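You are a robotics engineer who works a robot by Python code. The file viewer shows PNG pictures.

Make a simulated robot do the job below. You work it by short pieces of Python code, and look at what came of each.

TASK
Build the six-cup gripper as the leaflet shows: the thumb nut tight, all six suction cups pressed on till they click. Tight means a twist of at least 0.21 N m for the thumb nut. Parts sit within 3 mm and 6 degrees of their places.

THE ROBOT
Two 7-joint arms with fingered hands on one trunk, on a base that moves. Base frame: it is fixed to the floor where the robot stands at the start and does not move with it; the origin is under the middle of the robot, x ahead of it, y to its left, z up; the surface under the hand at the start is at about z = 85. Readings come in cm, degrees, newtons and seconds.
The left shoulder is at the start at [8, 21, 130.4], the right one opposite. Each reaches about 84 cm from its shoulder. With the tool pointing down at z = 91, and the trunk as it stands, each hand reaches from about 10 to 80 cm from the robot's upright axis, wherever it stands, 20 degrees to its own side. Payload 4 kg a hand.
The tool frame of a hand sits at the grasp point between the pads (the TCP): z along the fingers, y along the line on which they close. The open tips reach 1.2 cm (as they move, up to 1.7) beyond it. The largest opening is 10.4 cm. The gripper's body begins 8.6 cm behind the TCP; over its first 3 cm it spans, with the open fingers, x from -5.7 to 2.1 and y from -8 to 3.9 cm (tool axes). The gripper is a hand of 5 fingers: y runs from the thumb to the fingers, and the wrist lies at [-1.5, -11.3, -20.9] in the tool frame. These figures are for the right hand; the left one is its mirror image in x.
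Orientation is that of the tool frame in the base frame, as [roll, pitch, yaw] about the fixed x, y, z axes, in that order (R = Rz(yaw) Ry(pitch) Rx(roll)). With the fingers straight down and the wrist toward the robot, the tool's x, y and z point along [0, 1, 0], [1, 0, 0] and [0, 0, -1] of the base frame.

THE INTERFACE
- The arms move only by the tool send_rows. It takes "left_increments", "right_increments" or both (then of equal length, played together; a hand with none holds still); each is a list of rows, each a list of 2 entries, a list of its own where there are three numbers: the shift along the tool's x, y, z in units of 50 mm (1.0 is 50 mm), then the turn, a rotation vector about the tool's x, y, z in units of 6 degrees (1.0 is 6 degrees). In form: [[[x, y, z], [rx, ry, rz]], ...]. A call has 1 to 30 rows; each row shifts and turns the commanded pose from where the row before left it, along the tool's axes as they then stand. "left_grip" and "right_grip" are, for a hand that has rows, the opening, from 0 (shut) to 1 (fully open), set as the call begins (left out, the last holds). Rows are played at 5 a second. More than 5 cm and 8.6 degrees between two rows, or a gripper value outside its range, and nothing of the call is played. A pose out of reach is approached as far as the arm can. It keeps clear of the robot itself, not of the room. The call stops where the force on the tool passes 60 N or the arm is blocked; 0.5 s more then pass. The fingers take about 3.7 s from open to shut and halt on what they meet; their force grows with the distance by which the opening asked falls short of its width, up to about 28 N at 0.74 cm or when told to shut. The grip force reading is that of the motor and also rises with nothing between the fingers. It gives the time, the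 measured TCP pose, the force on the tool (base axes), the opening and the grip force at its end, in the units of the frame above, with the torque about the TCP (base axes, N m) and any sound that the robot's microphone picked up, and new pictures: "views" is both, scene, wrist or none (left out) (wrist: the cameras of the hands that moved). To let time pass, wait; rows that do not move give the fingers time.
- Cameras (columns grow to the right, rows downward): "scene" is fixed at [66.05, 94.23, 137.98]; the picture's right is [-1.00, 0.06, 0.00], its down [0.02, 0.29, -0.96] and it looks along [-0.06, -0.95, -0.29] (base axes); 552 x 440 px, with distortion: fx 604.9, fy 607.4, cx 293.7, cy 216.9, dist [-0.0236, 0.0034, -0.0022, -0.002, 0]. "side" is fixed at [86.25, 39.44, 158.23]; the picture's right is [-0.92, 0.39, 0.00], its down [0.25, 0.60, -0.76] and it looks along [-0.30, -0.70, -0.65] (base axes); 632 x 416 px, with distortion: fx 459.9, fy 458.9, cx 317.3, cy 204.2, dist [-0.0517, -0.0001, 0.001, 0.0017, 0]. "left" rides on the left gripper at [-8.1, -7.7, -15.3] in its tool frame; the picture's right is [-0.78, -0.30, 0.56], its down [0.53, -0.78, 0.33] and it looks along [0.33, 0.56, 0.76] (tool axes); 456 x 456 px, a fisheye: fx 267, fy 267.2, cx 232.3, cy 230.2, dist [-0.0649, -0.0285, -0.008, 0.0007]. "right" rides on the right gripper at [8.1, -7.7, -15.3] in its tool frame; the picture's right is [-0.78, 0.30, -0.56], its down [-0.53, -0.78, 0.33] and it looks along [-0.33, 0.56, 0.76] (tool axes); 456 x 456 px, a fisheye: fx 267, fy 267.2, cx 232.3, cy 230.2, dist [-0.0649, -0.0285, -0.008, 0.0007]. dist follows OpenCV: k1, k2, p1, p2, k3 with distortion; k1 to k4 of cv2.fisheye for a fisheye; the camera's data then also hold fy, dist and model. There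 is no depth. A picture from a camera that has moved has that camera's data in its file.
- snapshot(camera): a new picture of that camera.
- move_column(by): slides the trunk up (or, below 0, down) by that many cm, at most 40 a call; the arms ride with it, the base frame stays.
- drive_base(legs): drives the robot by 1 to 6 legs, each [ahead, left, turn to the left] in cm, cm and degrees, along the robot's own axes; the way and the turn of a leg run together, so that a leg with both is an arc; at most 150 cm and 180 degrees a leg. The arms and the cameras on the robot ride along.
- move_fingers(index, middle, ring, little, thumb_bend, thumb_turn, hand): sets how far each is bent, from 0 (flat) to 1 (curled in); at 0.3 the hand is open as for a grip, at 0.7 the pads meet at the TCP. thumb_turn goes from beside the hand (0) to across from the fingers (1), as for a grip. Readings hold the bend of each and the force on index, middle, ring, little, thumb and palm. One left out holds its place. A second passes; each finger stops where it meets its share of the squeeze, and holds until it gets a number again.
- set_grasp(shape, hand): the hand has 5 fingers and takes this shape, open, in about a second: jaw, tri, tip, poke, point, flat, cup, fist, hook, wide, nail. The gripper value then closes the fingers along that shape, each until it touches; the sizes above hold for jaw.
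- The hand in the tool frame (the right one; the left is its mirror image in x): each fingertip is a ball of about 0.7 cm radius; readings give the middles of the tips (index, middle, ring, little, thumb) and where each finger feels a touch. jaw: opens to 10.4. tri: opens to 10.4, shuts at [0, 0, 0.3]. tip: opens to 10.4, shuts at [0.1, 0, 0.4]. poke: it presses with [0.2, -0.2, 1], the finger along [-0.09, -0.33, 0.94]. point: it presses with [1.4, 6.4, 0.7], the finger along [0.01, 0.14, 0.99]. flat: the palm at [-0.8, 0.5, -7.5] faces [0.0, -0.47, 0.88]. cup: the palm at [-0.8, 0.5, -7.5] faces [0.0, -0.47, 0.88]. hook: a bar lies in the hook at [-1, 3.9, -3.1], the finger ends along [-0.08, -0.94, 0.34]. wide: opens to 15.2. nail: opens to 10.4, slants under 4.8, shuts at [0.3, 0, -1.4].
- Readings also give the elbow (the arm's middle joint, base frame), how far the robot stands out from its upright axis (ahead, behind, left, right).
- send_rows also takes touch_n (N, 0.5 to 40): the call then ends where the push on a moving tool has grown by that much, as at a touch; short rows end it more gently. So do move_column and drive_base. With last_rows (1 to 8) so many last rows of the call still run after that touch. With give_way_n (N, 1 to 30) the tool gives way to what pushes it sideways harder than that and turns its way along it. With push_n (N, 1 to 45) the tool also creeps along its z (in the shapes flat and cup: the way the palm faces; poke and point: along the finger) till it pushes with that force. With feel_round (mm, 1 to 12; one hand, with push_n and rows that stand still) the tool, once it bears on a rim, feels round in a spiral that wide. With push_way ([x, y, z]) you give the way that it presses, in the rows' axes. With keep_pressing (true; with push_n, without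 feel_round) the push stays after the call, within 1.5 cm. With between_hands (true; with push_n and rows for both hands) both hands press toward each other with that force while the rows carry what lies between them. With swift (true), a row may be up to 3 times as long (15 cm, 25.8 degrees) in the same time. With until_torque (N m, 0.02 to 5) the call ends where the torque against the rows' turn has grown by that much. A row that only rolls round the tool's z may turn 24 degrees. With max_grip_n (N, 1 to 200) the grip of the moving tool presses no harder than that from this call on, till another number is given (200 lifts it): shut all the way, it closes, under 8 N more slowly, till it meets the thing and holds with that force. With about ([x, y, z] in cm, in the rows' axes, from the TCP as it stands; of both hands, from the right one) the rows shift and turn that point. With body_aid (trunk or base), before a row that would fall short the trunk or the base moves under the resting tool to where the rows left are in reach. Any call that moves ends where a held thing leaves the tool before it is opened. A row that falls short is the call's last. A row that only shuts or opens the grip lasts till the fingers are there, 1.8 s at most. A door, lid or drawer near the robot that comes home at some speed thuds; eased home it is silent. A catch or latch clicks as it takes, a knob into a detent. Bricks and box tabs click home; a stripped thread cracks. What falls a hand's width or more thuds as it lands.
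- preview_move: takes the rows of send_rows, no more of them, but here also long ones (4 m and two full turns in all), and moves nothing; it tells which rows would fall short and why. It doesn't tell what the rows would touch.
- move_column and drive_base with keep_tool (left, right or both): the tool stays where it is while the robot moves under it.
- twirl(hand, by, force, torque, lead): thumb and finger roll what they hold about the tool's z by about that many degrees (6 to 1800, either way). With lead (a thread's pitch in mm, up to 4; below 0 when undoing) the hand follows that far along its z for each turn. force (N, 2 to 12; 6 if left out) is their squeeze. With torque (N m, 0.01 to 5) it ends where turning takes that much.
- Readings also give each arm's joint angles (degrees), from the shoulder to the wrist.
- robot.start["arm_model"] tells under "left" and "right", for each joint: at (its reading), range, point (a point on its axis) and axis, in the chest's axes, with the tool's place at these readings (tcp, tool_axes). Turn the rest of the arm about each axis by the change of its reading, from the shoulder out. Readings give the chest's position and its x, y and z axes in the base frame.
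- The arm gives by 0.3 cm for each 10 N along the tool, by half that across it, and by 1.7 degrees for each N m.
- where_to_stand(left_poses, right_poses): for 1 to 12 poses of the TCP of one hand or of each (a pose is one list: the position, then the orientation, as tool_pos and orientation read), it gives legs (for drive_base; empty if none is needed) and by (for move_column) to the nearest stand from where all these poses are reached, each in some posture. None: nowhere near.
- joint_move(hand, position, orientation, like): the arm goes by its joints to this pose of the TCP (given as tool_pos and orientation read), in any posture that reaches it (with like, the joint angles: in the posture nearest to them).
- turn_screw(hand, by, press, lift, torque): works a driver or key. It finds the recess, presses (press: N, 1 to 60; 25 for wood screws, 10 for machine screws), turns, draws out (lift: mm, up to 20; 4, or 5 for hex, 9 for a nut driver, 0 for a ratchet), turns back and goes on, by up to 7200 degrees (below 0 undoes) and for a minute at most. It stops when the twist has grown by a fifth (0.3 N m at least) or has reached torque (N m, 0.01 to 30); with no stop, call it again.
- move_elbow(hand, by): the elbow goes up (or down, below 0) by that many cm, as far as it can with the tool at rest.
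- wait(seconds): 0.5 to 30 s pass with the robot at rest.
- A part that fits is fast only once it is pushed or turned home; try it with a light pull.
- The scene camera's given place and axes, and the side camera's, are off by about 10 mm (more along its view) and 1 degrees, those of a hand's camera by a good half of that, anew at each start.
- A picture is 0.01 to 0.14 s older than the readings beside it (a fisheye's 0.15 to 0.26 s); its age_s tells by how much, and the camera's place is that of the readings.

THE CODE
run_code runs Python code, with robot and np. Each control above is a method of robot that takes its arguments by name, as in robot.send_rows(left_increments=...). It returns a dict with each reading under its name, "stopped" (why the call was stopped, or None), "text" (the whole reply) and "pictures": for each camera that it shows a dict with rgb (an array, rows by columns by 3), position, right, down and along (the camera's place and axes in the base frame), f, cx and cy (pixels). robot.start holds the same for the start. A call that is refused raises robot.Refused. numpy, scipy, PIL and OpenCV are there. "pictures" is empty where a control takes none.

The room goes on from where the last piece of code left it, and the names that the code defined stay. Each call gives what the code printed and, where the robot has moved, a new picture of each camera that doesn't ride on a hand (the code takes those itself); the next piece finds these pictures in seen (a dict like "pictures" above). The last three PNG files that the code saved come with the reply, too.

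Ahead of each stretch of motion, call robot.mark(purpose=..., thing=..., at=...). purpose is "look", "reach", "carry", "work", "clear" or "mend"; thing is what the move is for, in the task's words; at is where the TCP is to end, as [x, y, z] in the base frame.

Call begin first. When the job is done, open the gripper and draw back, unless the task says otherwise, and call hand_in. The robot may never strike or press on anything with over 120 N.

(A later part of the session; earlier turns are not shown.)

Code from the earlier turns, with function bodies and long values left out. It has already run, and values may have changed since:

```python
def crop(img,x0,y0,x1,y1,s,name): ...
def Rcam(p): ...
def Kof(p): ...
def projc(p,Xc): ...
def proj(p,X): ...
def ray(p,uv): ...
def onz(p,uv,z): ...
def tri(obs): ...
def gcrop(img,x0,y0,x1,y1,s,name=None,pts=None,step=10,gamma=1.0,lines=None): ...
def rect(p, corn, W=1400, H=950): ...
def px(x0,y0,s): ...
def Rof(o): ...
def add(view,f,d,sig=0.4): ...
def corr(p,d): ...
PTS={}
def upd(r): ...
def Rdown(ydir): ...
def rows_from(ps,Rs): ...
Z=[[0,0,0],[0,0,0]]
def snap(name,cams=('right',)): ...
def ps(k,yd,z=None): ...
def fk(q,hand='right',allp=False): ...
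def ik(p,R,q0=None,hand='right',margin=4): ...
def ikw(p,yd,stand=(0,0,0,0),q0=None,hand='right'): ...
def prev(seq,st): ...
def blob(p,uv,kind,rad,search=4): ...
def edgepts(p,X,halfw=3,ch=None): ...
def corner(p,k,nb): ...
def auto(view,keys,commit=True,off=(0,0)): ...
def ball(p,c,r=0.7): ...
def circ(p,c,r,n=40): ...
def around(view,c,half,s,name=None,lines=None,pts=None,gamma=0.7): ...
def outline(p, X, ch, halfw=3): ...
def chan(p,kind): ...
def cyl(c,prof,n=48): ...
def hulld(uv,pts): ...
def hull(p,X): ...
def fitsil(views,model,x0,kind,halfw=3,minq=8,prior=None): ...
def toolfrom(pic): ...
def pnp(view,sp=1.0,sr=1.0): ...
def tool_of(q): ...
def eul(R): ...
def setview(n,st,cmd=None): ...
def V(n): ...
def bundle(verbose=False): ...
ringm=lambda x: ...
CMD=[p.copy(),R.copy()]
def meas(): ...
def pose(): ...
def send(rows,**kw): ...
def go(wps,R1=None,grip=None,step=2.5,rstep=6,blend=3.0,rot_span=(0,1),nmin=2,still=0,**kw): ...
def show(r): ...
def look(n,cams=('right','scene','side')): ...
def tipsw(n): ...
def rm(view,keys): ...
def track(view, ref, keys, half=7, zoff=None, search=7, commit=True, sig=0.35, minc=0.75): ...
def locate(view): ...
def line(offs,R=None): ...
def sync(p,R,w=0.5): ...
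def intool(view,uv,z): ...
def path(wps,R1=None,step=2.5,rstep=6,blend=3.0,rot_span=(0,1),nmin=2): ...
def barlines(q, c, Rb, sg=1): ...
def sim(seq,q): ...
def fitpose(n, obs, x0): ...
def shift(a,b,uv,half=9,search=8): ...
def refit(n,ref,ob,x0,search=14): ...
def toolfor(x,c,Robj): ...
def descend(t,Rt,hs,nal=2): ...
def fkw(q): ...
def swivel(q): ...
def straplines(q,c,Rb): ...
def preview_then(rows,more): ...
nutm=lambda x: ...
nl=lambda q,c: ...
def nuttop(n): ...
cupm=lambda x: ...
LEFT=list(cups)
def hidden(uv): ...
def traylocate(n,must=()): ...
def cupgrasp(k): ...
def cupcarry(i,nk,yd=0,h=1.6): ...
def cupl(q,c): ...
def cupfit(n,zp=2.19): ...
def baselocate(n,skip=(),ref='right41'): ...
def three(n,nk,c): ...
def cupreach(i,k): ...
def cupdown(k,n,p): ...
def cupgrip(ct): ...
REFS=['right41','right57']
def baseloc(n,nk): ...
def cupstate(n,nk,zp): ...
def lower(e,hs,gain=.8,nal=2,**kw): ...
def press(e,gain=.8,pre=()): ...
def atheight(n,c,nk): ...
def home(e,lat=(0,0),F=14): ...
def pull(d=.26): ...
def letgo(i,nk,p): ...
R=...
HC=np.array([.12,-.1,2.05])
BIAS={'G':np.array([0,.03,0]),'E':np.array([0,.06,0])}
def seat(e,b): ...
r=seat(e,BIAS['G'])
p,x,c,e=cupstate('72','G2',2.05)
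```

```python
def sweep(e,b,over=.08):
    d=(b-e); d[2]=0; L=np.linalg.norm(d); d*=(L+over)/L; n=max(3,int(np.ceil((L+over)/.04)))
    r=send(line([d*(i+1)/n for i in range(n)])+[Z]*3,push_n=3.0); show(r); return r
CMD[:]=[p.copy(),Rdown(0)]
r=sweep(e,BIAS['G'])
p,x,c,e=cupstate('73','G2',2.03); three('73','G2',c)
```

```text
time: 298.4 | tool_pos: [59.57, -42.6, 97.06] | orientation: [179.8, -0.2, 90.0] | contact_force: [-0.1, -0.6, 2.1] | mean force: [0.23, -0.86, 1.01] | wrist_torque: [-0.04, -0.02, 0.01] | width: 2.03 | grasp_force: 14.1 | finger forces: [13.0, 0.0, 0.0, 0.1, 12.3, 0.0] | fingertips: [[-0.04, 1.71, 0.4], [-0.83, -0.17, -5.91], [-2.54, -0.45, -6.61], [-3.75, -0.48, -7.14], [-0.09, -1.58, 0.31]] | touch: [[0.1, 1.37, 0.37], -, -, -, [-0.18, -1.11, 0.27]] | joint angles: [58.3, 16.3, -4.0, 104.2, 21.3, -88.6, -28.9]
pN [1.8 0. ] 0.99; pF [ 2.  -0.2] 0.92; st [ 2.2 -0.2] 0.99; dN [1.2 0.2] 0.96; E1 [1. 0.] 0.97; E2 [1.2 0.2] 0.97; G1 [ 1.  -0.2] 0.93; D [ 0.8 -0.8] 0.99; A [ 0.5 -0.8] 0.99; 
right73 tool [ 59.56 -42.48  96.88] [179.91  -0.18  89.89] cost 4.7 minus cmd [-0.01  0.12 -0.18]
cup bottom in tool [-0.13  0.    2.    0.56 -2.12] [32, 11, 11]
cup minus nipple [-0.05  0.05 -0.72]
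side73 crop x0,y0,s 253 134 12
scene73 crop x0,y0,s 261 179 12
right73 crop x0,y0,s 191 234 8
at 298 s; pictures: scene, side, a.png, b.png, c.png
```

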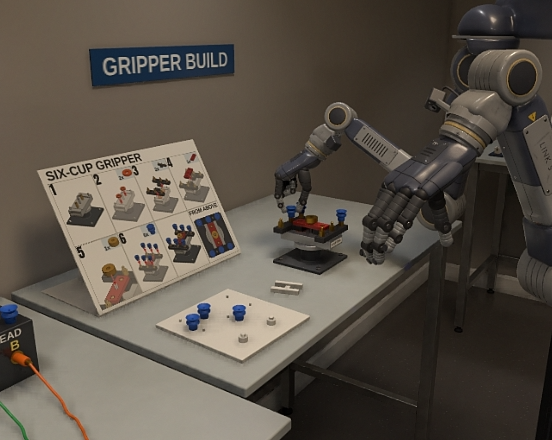

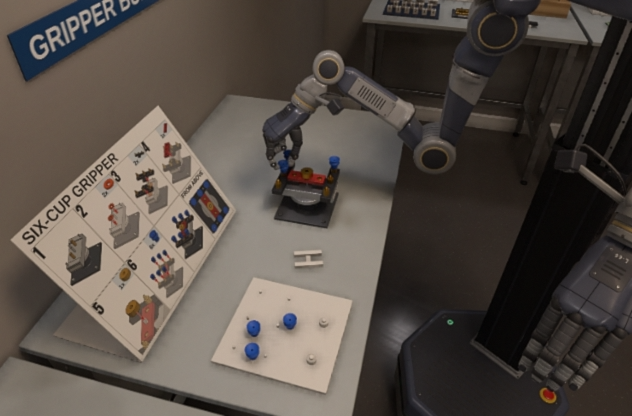

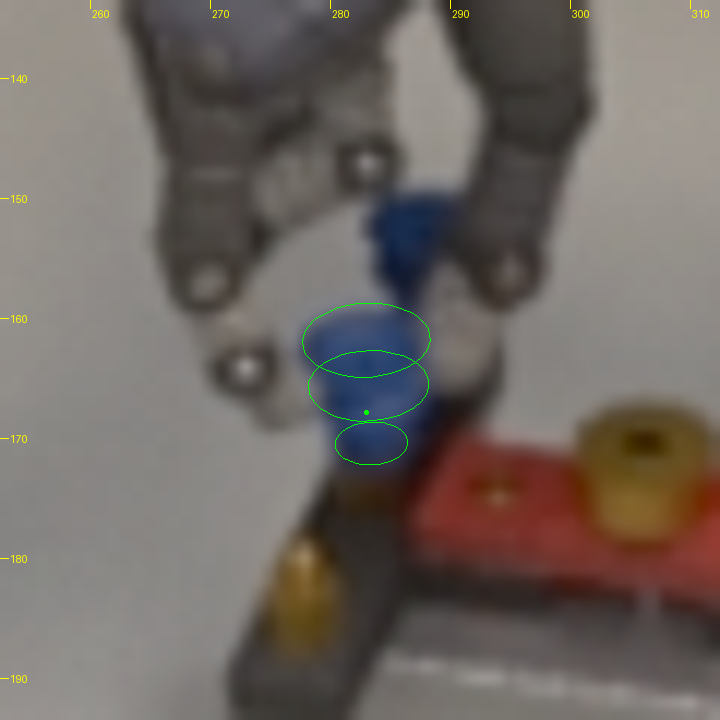

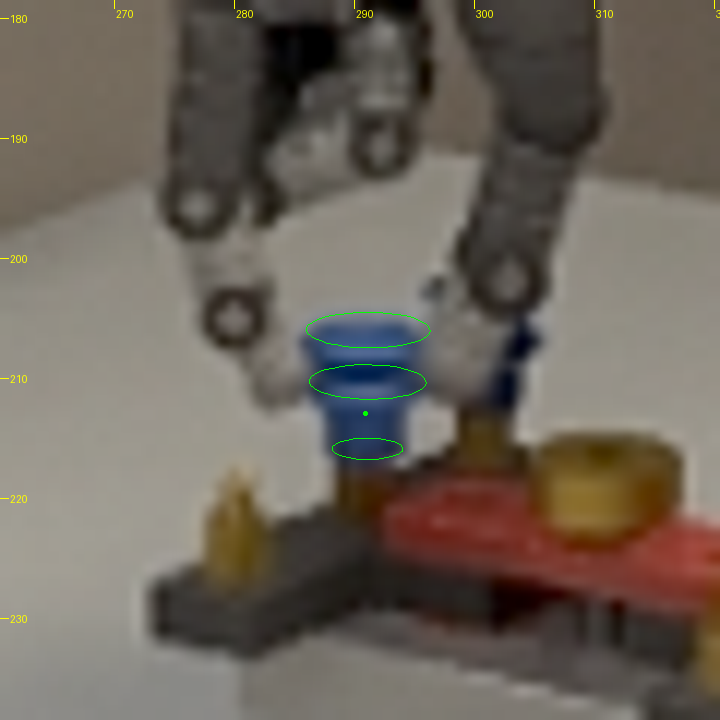

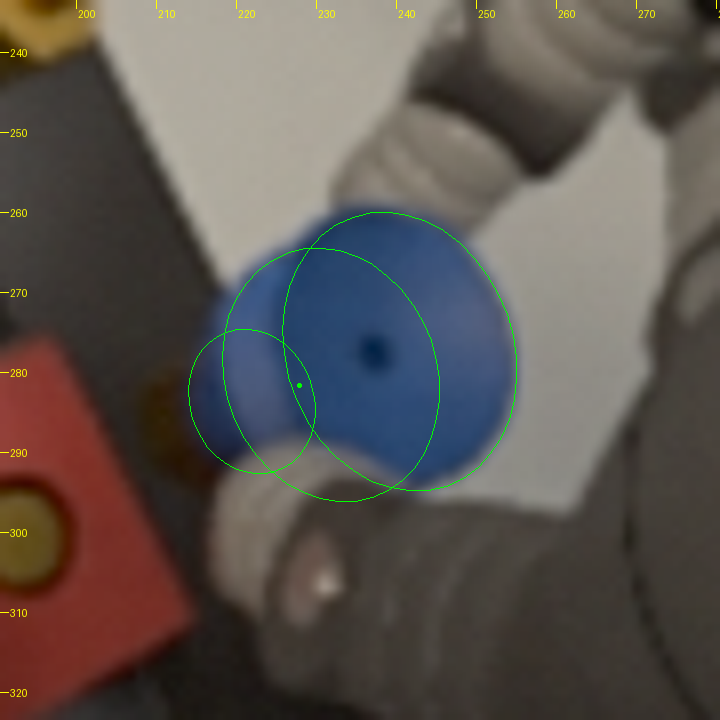

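```python
def home(e,lat=(0,0),F=14):
    d=e[2]+.56+1.25; n=int(round(d/.085))
    r=send(line([[lat[0]*min(1,(i+1)/2),lat[1]*min(1,(i+1)/2),-d*(i+1)/n] for i in range(n)]),touch_n=F,max_grip_n=20); show(r); return r
CMD[:]=[p.copy(),Rdown(0)]
r=home(e,(0,-.08))
p,x,c,e=cupstate('74','G2',2.0); three('74','G2',c)
if 'snap' in r['text'] and r['stopped']:
    r=pull(.3)
    p,x,c,e=cupstate('75','G2',2.0)
```

```text
meas-cmd [-0.27  0.36  0.09] [0.4 0.1 0.2]
time: 301.5 | tool_pos: [59.29, -42.2, 95.87] | orientation: [-179.9, -0.4, 90.2] | contact_force: [-1.6, 6.2, 0.6] | wrist_torque: [0.01, -0.01, 0.0] | width: 0.81 | grasp_force: 10.8 | finger forces: [1.8, 0.0, 0.0, 0.1, 4.4, 0.0] | fingertips: [[-0.01, 1.66, 0.39], [-0.79, -0.39, -4.82], [-2.38, -0.69, -5.59], [-3.58, -0.77, -6.15], [0.35, -0.91, 0.4]] | touch: [[-0.17, 1.33, -0.13], -, -, -, [0.13, -0.52, -0.09]] | joint angles: [58.2, 14.9, -4.0, 103.3, 21.4, -86.8, -29.8]
pN [0.8 5.5] 0.98; pF [0.8 5.2] 0.77; st [1.2 5.5] 0.98; dN [0.5 5.2] 0.97; E1 [-0.2  6. ] 0.97; E2 [0.5 6. ] 0.96; G1 [0.  5.2] 0.87; D [0.  1.8] 0.97; A [0.  0.8] 0.99; 
right74 tool [ 59.6  -42.04  95.75] [-179.93   -0.5    90.26] cost 6.1 minus cmd [ 0.04  0.53 -0.03]
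cup bottom in tool [  0.48   0.38   2.   -12.03  -4.11] [7, 2, 2]
cup minus nipple [ 0.36  1.11 -1.84]
side74 crop x0,y0,s 253 134 12
scene74 crop x0,y0,s 261 179 12
right74 crop x0,y0,s 205 234 8
at 302 s; pictures: scene, side, a.png, b.png, c.png
```

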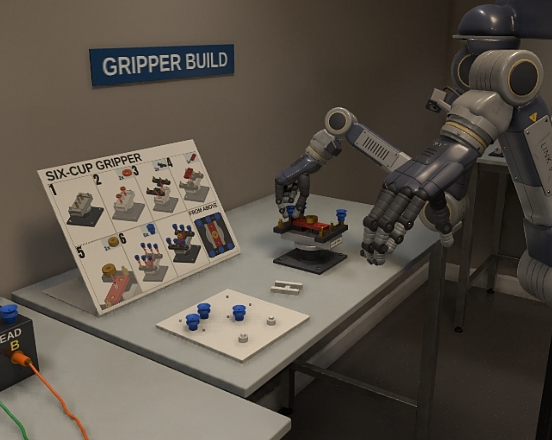

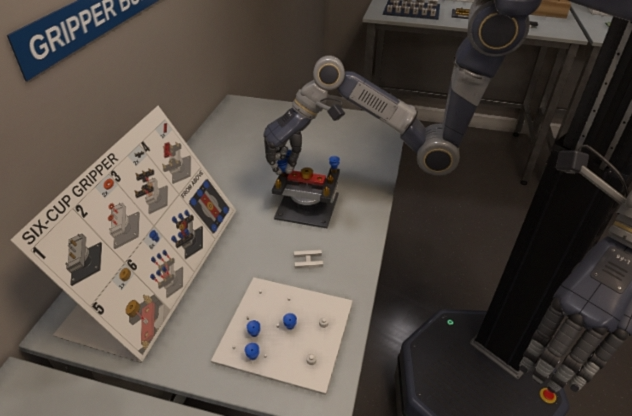

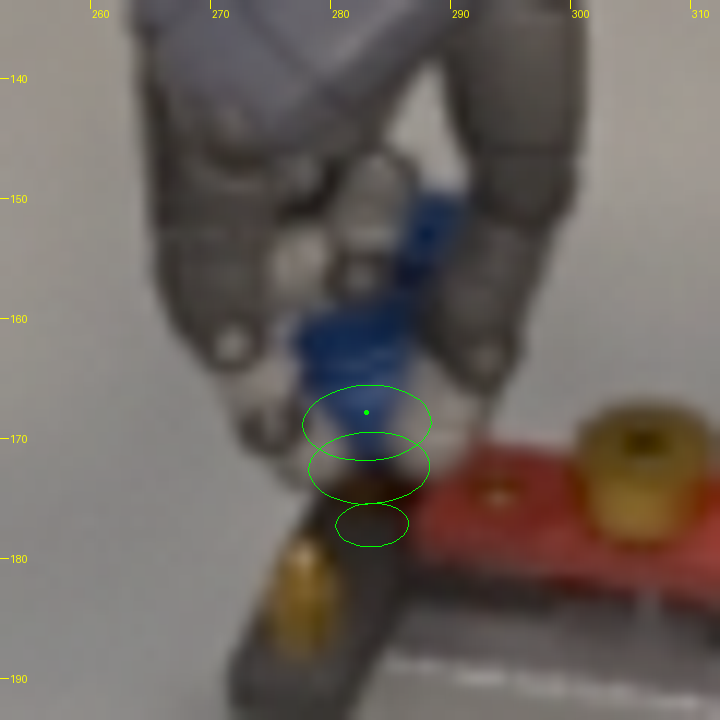

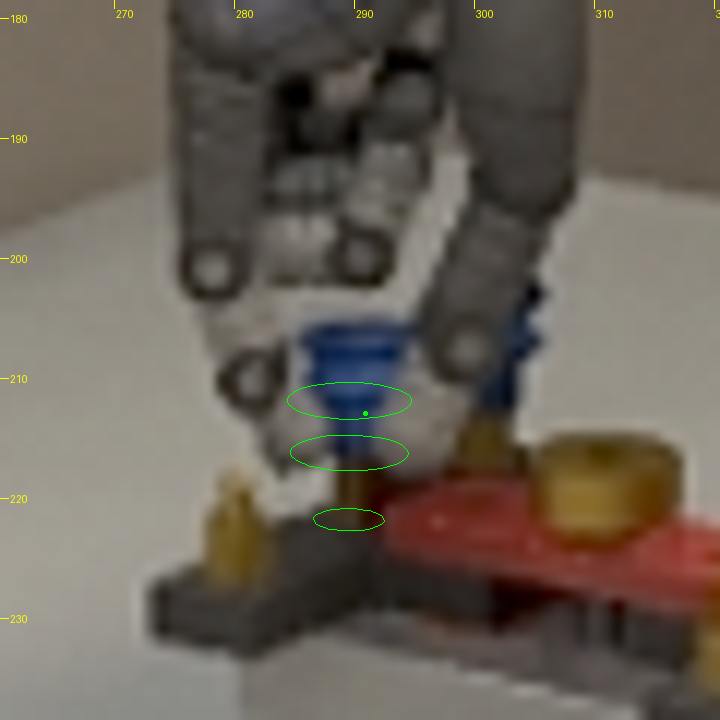

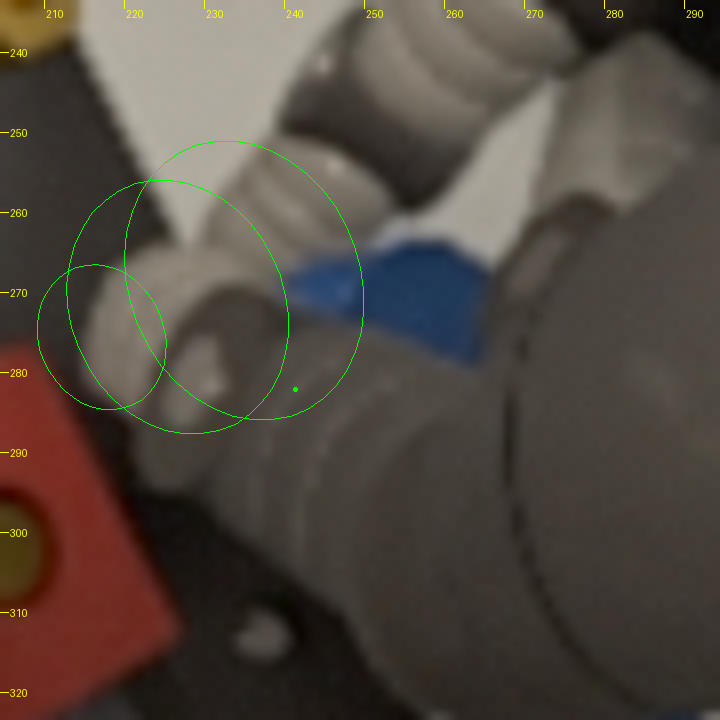

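```python
robot.mark(purpose='mend',thing='third suction cup',at=[59.7,-42.7,97.0])
r=send([Z],right_grip=.35); show(r)
look('75'); p,R=baseloc('75','G2')
c=PTS['G2']+[0,.03,-.72]
three('75','G2',c)
```

```text
meas-cmd [-0.21  0.31 -0.03] [0.5 0.2 0.2]
time: 303.6 | tool_pos: [59.35, -42.25, 95.75] | orientation: [-179.8, -0.5, 90.2] | contact_force: [-0.2, 0.4, 0.0] | mean force: [-0.25, 2.19, -0.81] | wrist_torque: [-0.02, 0.01, -0.03] | width: 3.78 | grasp_force: 0.1 | finger forces: [0.0, 0.0, 0.0, 0.0, 0.0, 0.0] | fingertips: [[0.06, 2.76, 0.52], [-0.87, -0.42, -4.68], [-2.38, -0.69, -5.59], [-3.73, -0.73, -6.19], [-0.01, -2.66, 0.3]] | joint angles: [58.1, 14.9, -4.0, 103.2, 21.4, -86.7, -29.7]
pN [-0.5  1.5] 0.98; pF [0.  1.2] 0.88; st [0.2 1.2] 0.99; dN [-1.   1.2] 0.97; E1 [-1.5  1.2] 0.97; E2 [-1.2  1.8] 0.96; G1 [-1.  1.] 0.87; D [-0.2 -0.2] 0.98; A [-0.2 -0.2] 0.99; 
right75 tool [ 59.48 -42.26  95.54] [-179.77   -0.53   90.13] cost 3.0 minus cmd [-0.08  0.31 -0.24]
side75 crop x0,y0,s 253 134 12
scene75 crop x0,y0,s 261 179 12
right75 crop x0,y0,s 205 231 8
at 304 s; pictures: scene, side, a.png, b.png, c.png
```

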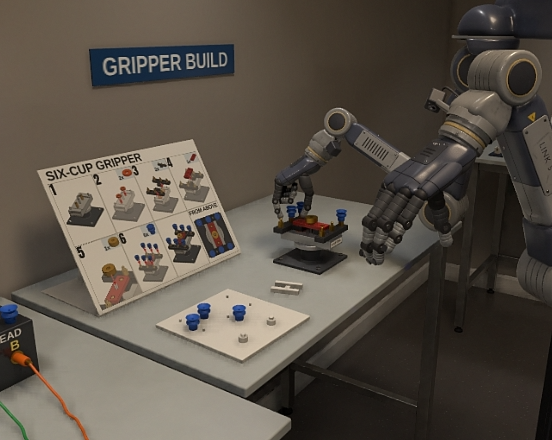

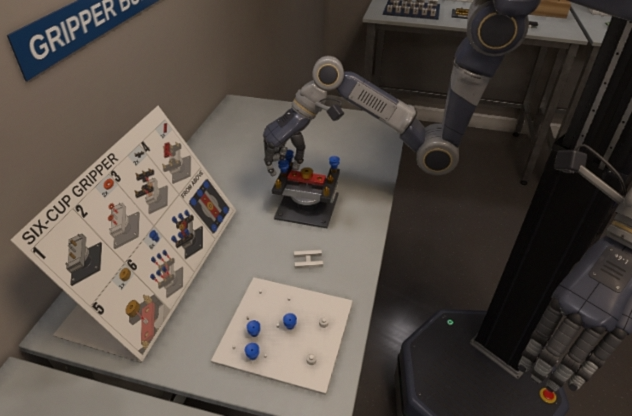

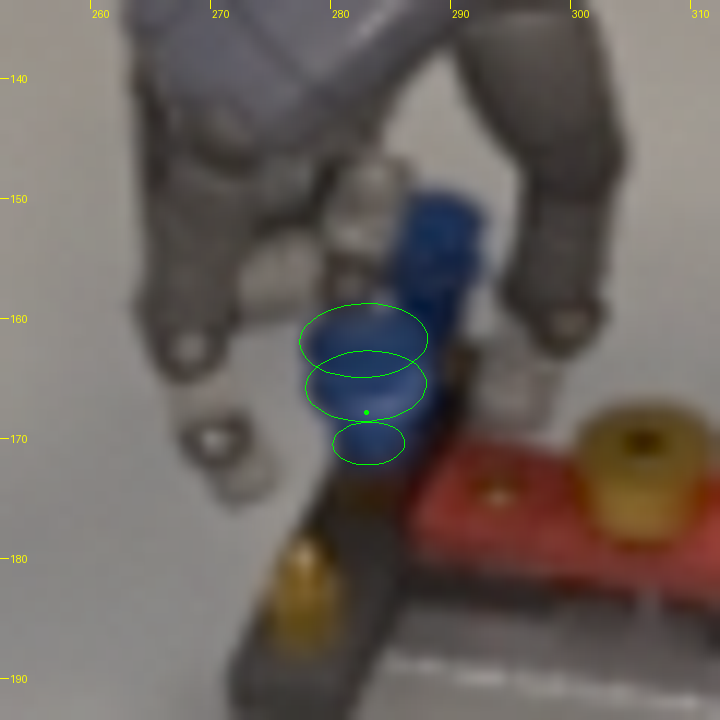

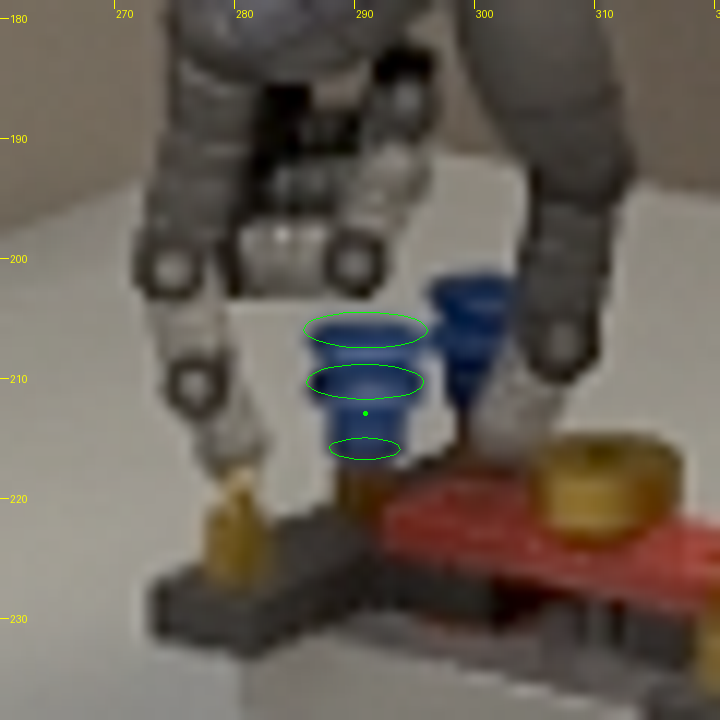

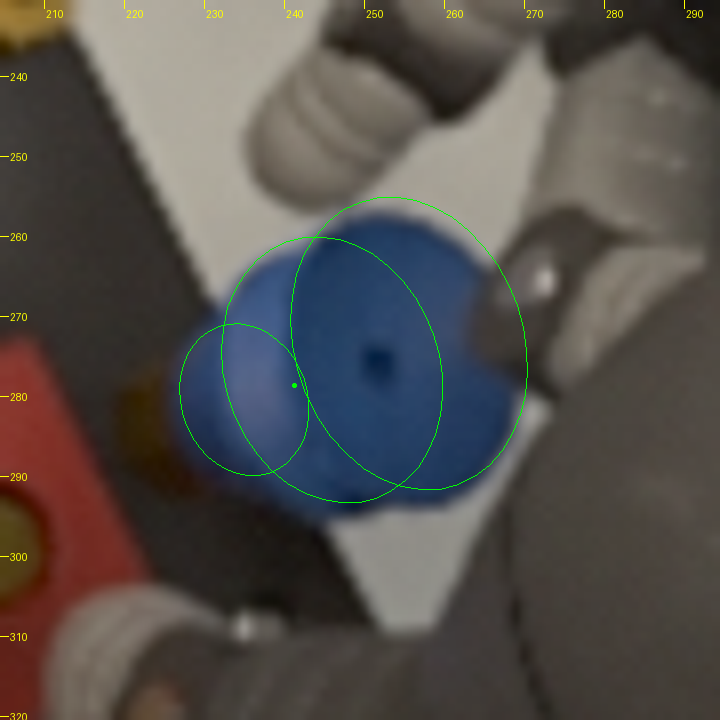

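```python
q=V('right75'); dot=blob(q,np.array([251.7,275.8]),'cup',2.2,search=3)[0]
for z in(-.65,-.72,-.82): print(z,(onz(q,[dot],95.59+z+2.12)[0]-PTS['G2']).round(2))
CMD[:]=[p+[.03,-.1,.08],R.copy()]
t=PTS['G2']+[0,.03,-.72]-Rdown(0)@[.15,-.1,2.12]
r=go([t],Rdown(0),step=.5,grip=.35,still=1); show(r)
look('76'); p,R=baseloc('76','G2'); print('to target',(t-p).round(2))
x=cupfit('76',2.12); c=p+R@x[:3]; print((c-PTS['G2']).round(2)); three('76','G2',c)
```

```text
-0.65 [-0.18  0.13  1.47]
-0.72 [-0.14  0.09  1.4 ]
-0.82 [-0.09  0.03  1.3 ]
meas-cmd [ 0.19 -0.19  0.32] [-0.4 -0.6 -0.3]
time: 305.1 | tool_pos: [59.9, -42.96, 97.31] | orientation: [179.4, 0.4, 89.7] | contact_force: [0.3, -0.2, -0.2] | wrist_torque: [-0.03, 0.07, -0.03] | width: 3.71 | grasp_force: 0.0 | finger forces: [0.0, 0.1, 0.1, 0.1, 0.0, 0.0] | fingertips: [[0.06, 2.76, 0.52], [-0.87, -0.42, -4.68], [-2.38, -0.69, -5.59], [-3.73, -0.73, -6.19], [-0.01, -2.66, 0.3]] | joint angles: [58.1, 16.9, -3.8, 104.1, 20.9, -88.3, -29.0]
pN [0.2 0. ] 0.99; pF [1. 0.] 0.96; st [1. 0.] 0.99; dN [-0.2 -0.2] 0.97; E1 [-0.5 -0.5] 0.98; E2 [-0.2  0.2] 0.97; G1 [ 0.2 -0.5] 0.96; D [ 0.5 -1. ] 0.99; A [ 0.5 -0.8] 0.99; 
right76 tool [ 59.83 -42.92  97.12] [179.53   0.5   89.66] cost 4.2 minus cmd [ 0.12 -0.15  0.12]
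to target [-0.12  0.15 -0.12]
cup bottom in tool [ 0.33 -0.36  2.19 -0.28 -0.05] [30, 10, 10]
[-0.12  0.04 -0.67]
side76 crop x0,y0,s 253 134 12
scene76 crop x0,y0,s 261 179 12
right76 crop x0,y0,s 183 235 8
at 305 s; pictures: scene, side, a.png, b.png, c.png
```

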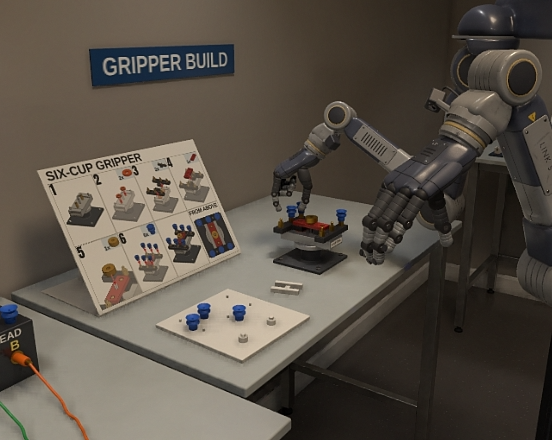

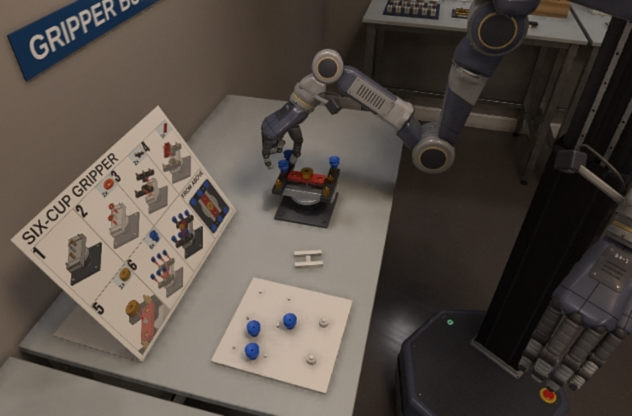

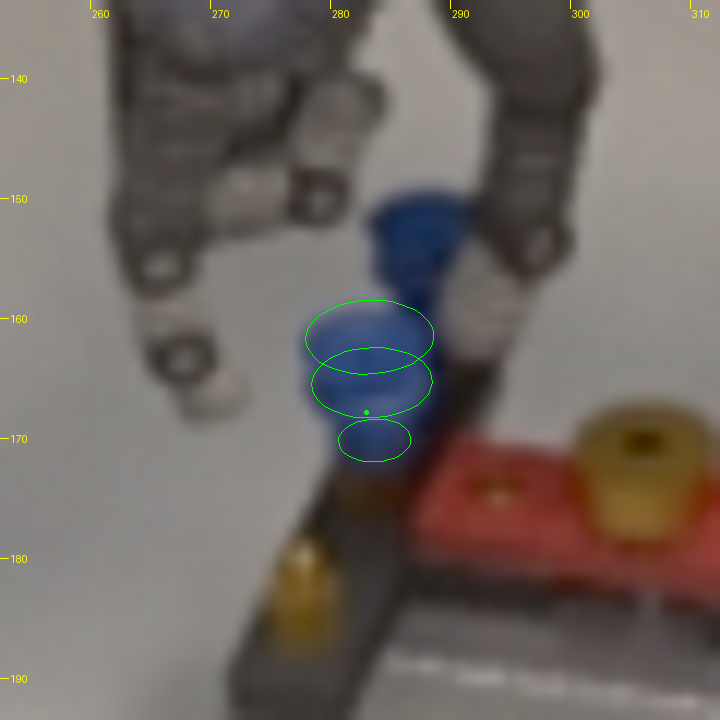

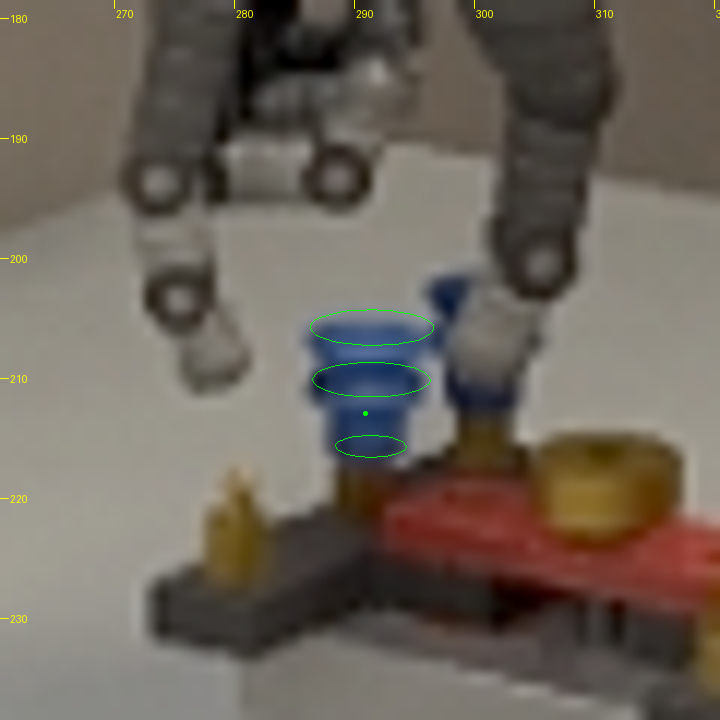

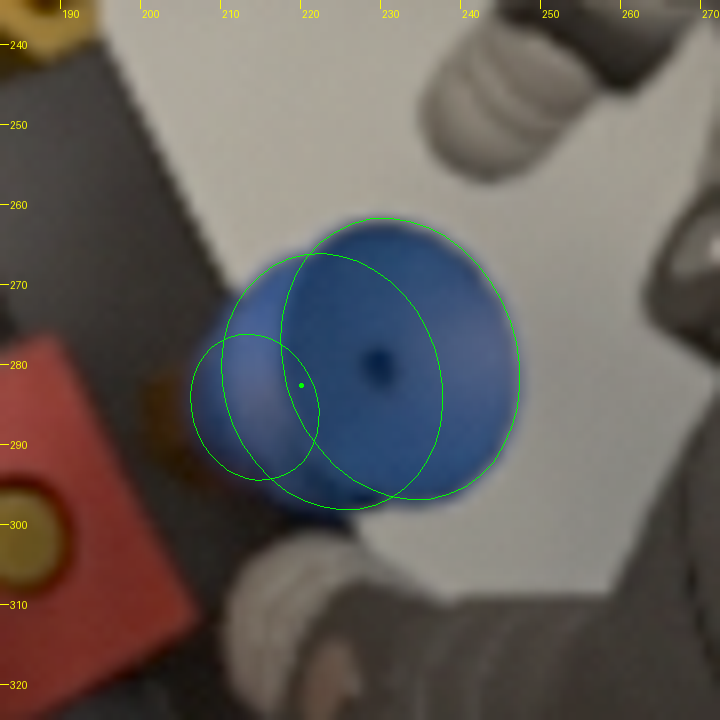

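```python
r=send([[[.17/5,-.2/5,.07/5],[0,0,0]],Z]); show(r)
look('77'); p,R=baseloc('77','G2')
x=cupfit('77',2.12); c=p+R@x[:3]; print((c-PTS['G2']).round(2))
if abs(x[0]-.13)<.13 and abs(x[1]+.13)<.14:
    r=send([Z],right_grip=0,max_grip_n=20); show(r)
    p,x,c,e=cupstate('78','G2',2.1); three('78','G2',c)
```

```text
meas-cmd [-0.08 -0.12  0.38] [-0.5 -0.6 -0.2]
time: 306.3 | tool_pos: [59.43, -42.72, 97.3] | orientation: [179.4, 0.5, 89.8] | contact_force: [0.1, 0.8, 0.1] | wrist_torque: [-0.01, -0.04, -0.01] | width: 3.71 | grasp_force: 0.1 | finger forces: [0.0, 0.0, 0.0, 0.1, 0.0, 0.0] | fingertips: [[0.06, 2.76, 0.52], [-0.87, -0.42, -4.68], [-2.38, -0.69, -5.59], [-3.73, -0.73, -6.19], [-0.01, -2.66, 0.3]] | joint angles: [58.1, 16.2, -3.8, 104.7, 20.8, -88.2, -29.1]
pN [0.5 2.2] 0.99; pF [0.8 1.5] 0.95; st [1. 2.] 0.99; dN [-0.2  2.2] 0.95; E1 [-0.8  2.2] 0.97; E2 [0.  2.8] 0.96; G1 [0. 1.] 0.93; D [-0.2 -0.2] 0.99; A [-0.2 -0.5] 0.99; 
right77 tool [ 59.64 -42.65  97.04] [179.48   0.54  89.68] cost 5.4 minus cmd [ 0.13 -0.05  0.12]
cup bottom in tool [ 0.04 -0.15  2.14 -0.08  0.2 ] [31, 12, 9]
[-0.11  0.03 -0.7 ]
meas-cmd [-0.04 -0.15  0.36] [-0.4 -0.6 -0.2]
time: 307.8 | tool_pos: [59.47, -42.75, 97.28] | orientation: [179.4, 0.4, 89.8] | contact_force: [1.8, -0.8, -0.9] | mean force: [0.83, -0.27, -0.02] | wrist_torque: [-0.02, 0.03, 0.0] | width: 1.35 | grasp_force: 19.6 | finger forces: [20.6, 0.1, 0.0, 0.1, 19.3, 0.0] | fingertips: [[-0.01, 1.52, 0.49], [-0.88, -0.4, -5.24], [-2.37, -0.86, -6.1], [-3.59, -0.76, -6.68], [-0.04, -1.67, 0.31]] | touch: [[-0.01, 1.05, 0.49], -, -, -, [0.1, -1.21, 0.3]] | joint angles: [58.1, 16.2, -3.8, 104.7, 20.9, -88.1, -29.1]
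pN [0.  1.2] 0.98; pF [0.5 0.8] 0.96; st [0.8 1. ] 0.99; dN [-0.5  1.2] 0.96; E1 [-1.   1.2] 0.97; E2 [-0.5  1.8] 0.97; G1 [-0.2  0.5] 0.94; D [-0.2 -0.5] 0.99; A [-0.2 -0.5] 0.99; 
right78 tool [ 59.63 -42.71  97.05] [179.46   0.48  89.69] cost 4.9 minus cmd [ 0.12 -0.11  0.12]
cup bottom in tool [ 0.12 -0.15  2.13 -0.24  0.46] [31, 11, 10]
cup minus nipple [-0.11  0.04 -0.68]
side78 crop x0,y0,s 253 134 12
scene78 crop x0,y0,s 261 179 12
right78 crop x0,y0,s 186 234 8
at 308 s; pictures: scene, side, a.png, b.png, c.png
```

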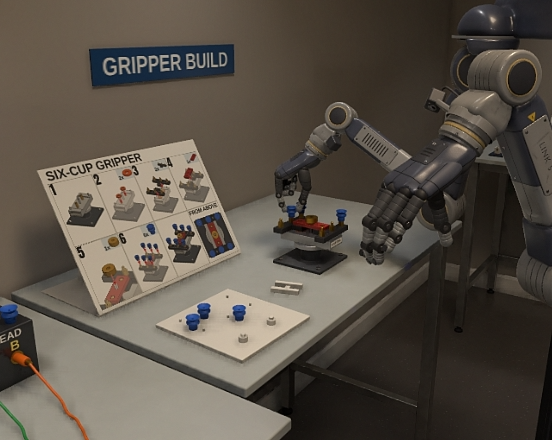

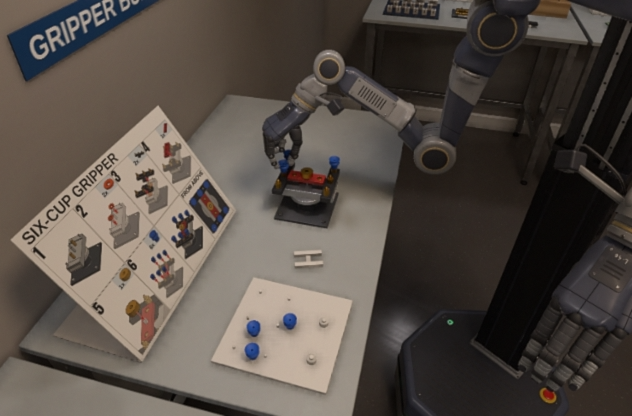

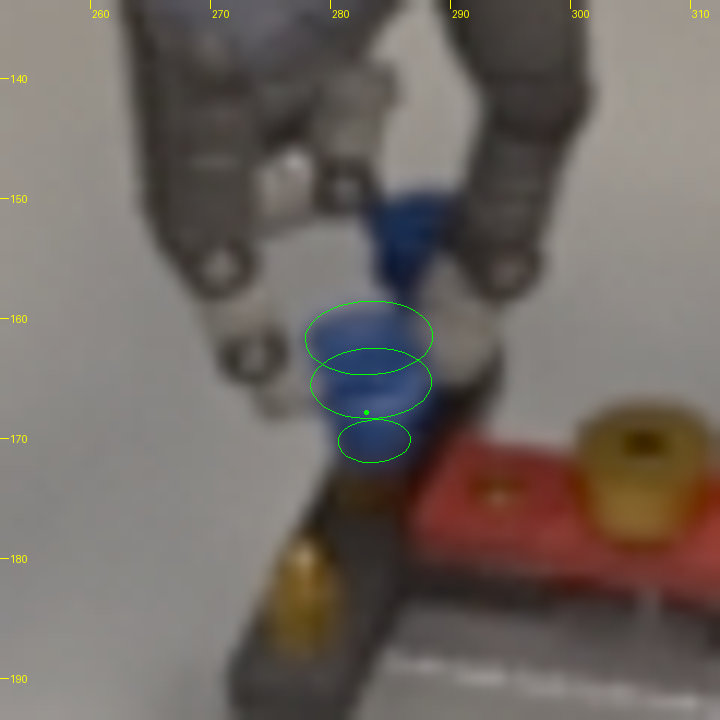

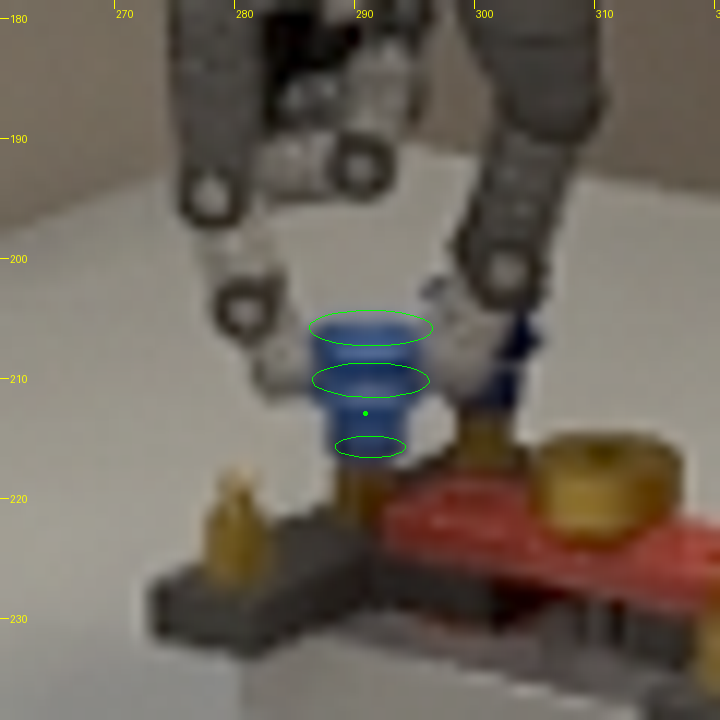

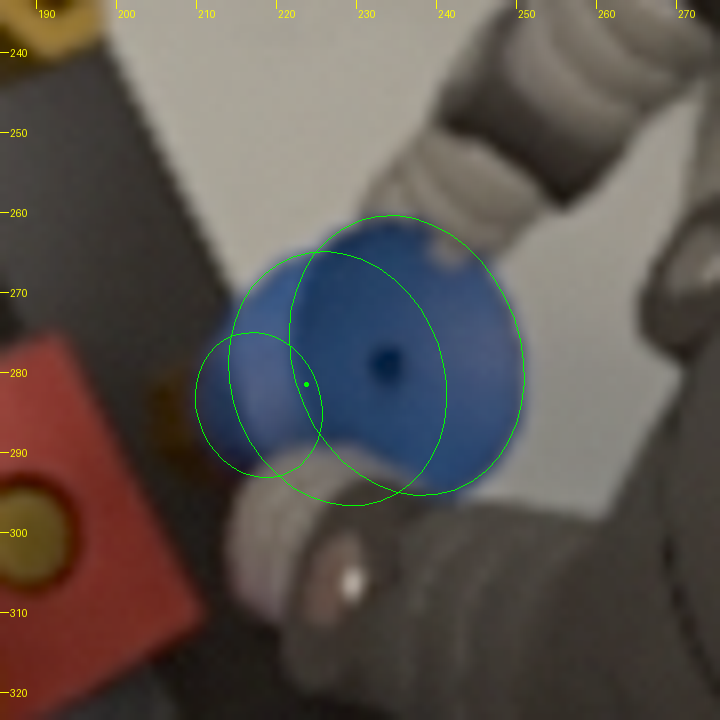

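```python
def push(d,lat=(0,0),F=14,st=.085,still=0):
    n=max(1,int(round(d/st)))
    r=send(line([[lat[0]*min(1,(i+1)/2),lat[1]*min(1,(i+1)/2),-d*(i+1)/n] for i in range(n)])+[Z]*still,touch_n=F); show(r); return r
r=push(.6,(0.02,-.06))
p,x,c,e=cupstate('79','G2',2.05); three('79','G2',c)
```

```text
meas-cmd [ 0.07 -0.2   0.74] [-0.7  -0.9  -0.39]
time: 309.4 | tool_pos: [59.6, -42.86, 97.06] | orientation: [179.1, 0.7, 89.6] | contact_force: [1.6, 1.1, 9.4] | wrist_torque: [0.01, -0.03, 0.01] | width: 1.43 | grasp_force: 19.8 | finger forces: [22.7, 0.0, 0.0, 0.0, 21.4, 0.0] | fingertips: [[-0.04, 1.52, 0.34], [-0.91, -0.22, -5.96], [-2.49, -0.43, -6.54], [-3.73, -0.59, -6.96], [-0.04, -1.67, 0.31]] | touch: [[0.04, 1.11, 0.41], -, -, -, [0.12, -1.3, 0.22]] | joint angles: [58.1, 15.9, -3.7, 104.4, 20.9, -87.3, -29.4]
pN [0.5 1.5] 0.99; pF [0.8 1.2] 0.96; st [1.  1.5] 0.99; dN [0.2 1.8] 0.96; E1 [-0.2  1.8] 0.97; E2 [0. 2.] 0.97; G1 [-0.2  1.2] 0.93; D [0.2 0.2] 0.98; A [0. 0.] 0.99; 
right79 tool [ 59.64 -42.73  96.92] [179.15   0.72  89.62] cost 5.1 minus cmd [ 0.11 -0.07  0.6 ]
cup bottom in tool [ 0.11 -0.15  2.08  0.    0.76] [31, 10, 11]
cup minus nipple [-0.09  0.01 -0.75]
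side79 crop x0,y0,s 253 134 12
scene79 crop x0,y0,s 261 179 12
right79 crop x0,y0,s 187 234 8
at 309 s; pictures: scene, side, a.png, b.png, c.png
```

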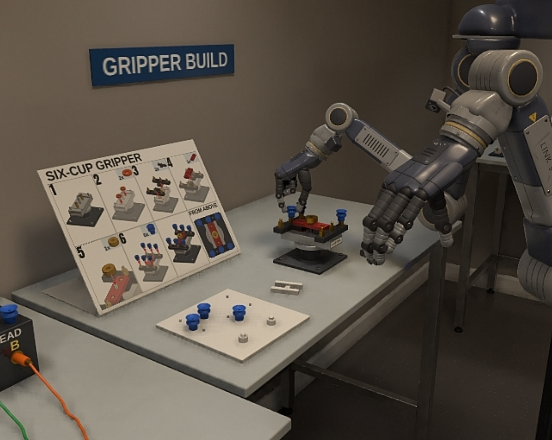

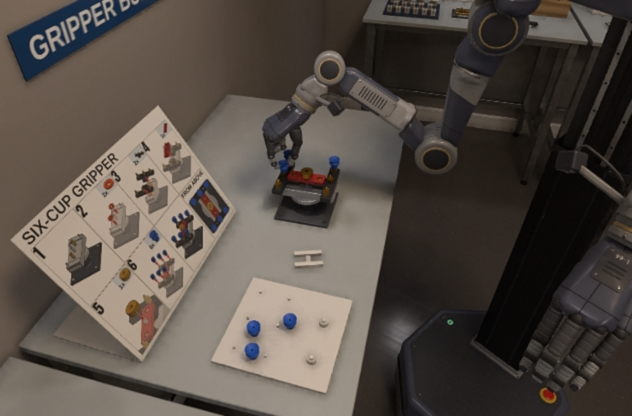

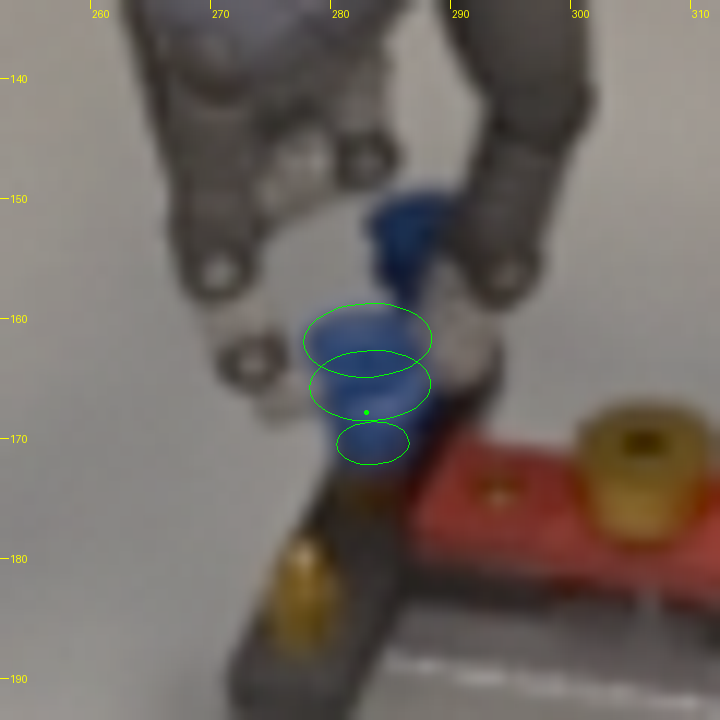

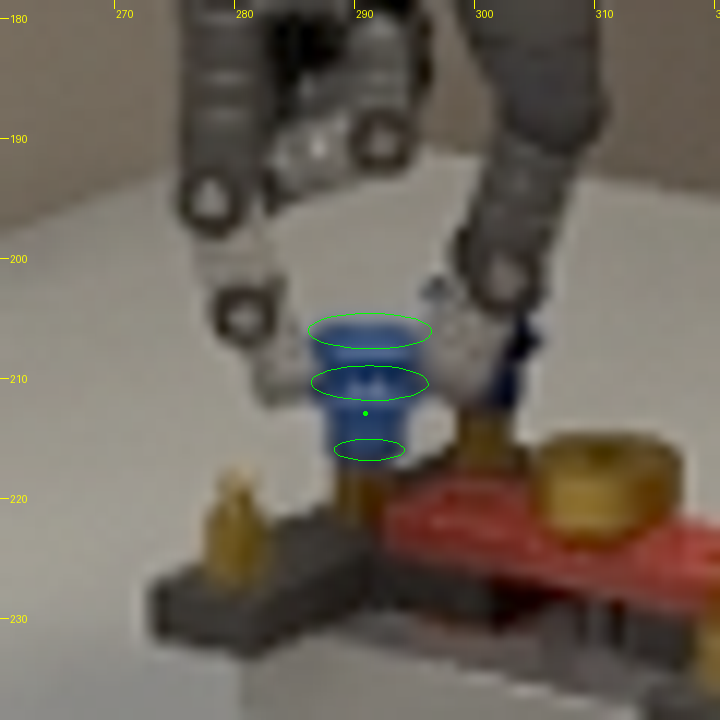

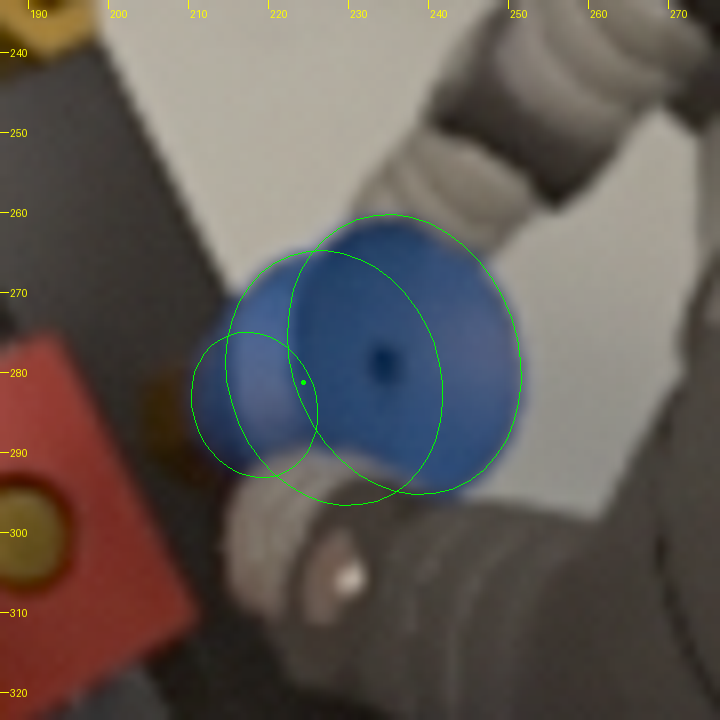

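```python
r=push(.4,F=5.5,st=.07)
p,x,c,e=cupstate('80','G2',2.05); three('80','G2',c)
```

```text
time: 311.4 | tool_pos: [59.56, -42.79, 96.99] | orientation: [179.2, 0.9, 89.7] | contact_force: [1.9, -0.2, 3.7] | wrist_torque: [0.0, -0.03, -0.02] | width: 1.46 | grasp_force: 19.7 | finger forces: [22.2, 0.0, 0.0, 0.1, 20.0, 0.1] | fingertips: [[-0.04, 1.52, 0.34], [-0.91, -0.22, -5.96], [-2.49, -0.43, -6.54], [-3.73, -0.59, -6.96], [-0.04, -1.67, 0.31]] | touch: [[0.0, 1.07, 0.42], -, -, -, [0.11, -1.15, 0.27]] | joint angles: [57.9, 15.8, -3.7, 104.6, 20.7, -87.5, -29.3] | heard: snap | stopped in row 6 (right hand): the force on the tool changed by as much as was asked; the commanded pose now lies on the row's line, as far along as the tool got
pN [0.8 1.5] 0.99; pF [1. 1.] 0.94; st [1.2 1.2] 0.99; dN [0.5 1.5] 0.96; E1 [0.2 1.5] 0.97; E2 [0.5 1.8] 0.97; G1 [0.2 1.2] 0.92; D [0.5 0.2] 0.97; A [0.2 0. ] 0.99; 
right80 tool [ 59.66 -42.71  96.85] [179.28   0.8   89.67] cost 3.7 minus cmd [ 0.1   0.08 -0.14]
cup bottom in tool [ 0.13 -0.15  2.08  0.06  0.37] [31, 12, 9]
cup minus nipple [-0.07  0.03 -0.83]
side80 crop x0,y0,s 253 134 12
scene80 crop x0,y0,s 261 179 12
right80 crop x0,y0,s 188 234 8
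at 311 s; pictures: scene, side, a.png, b.png, c.png
```

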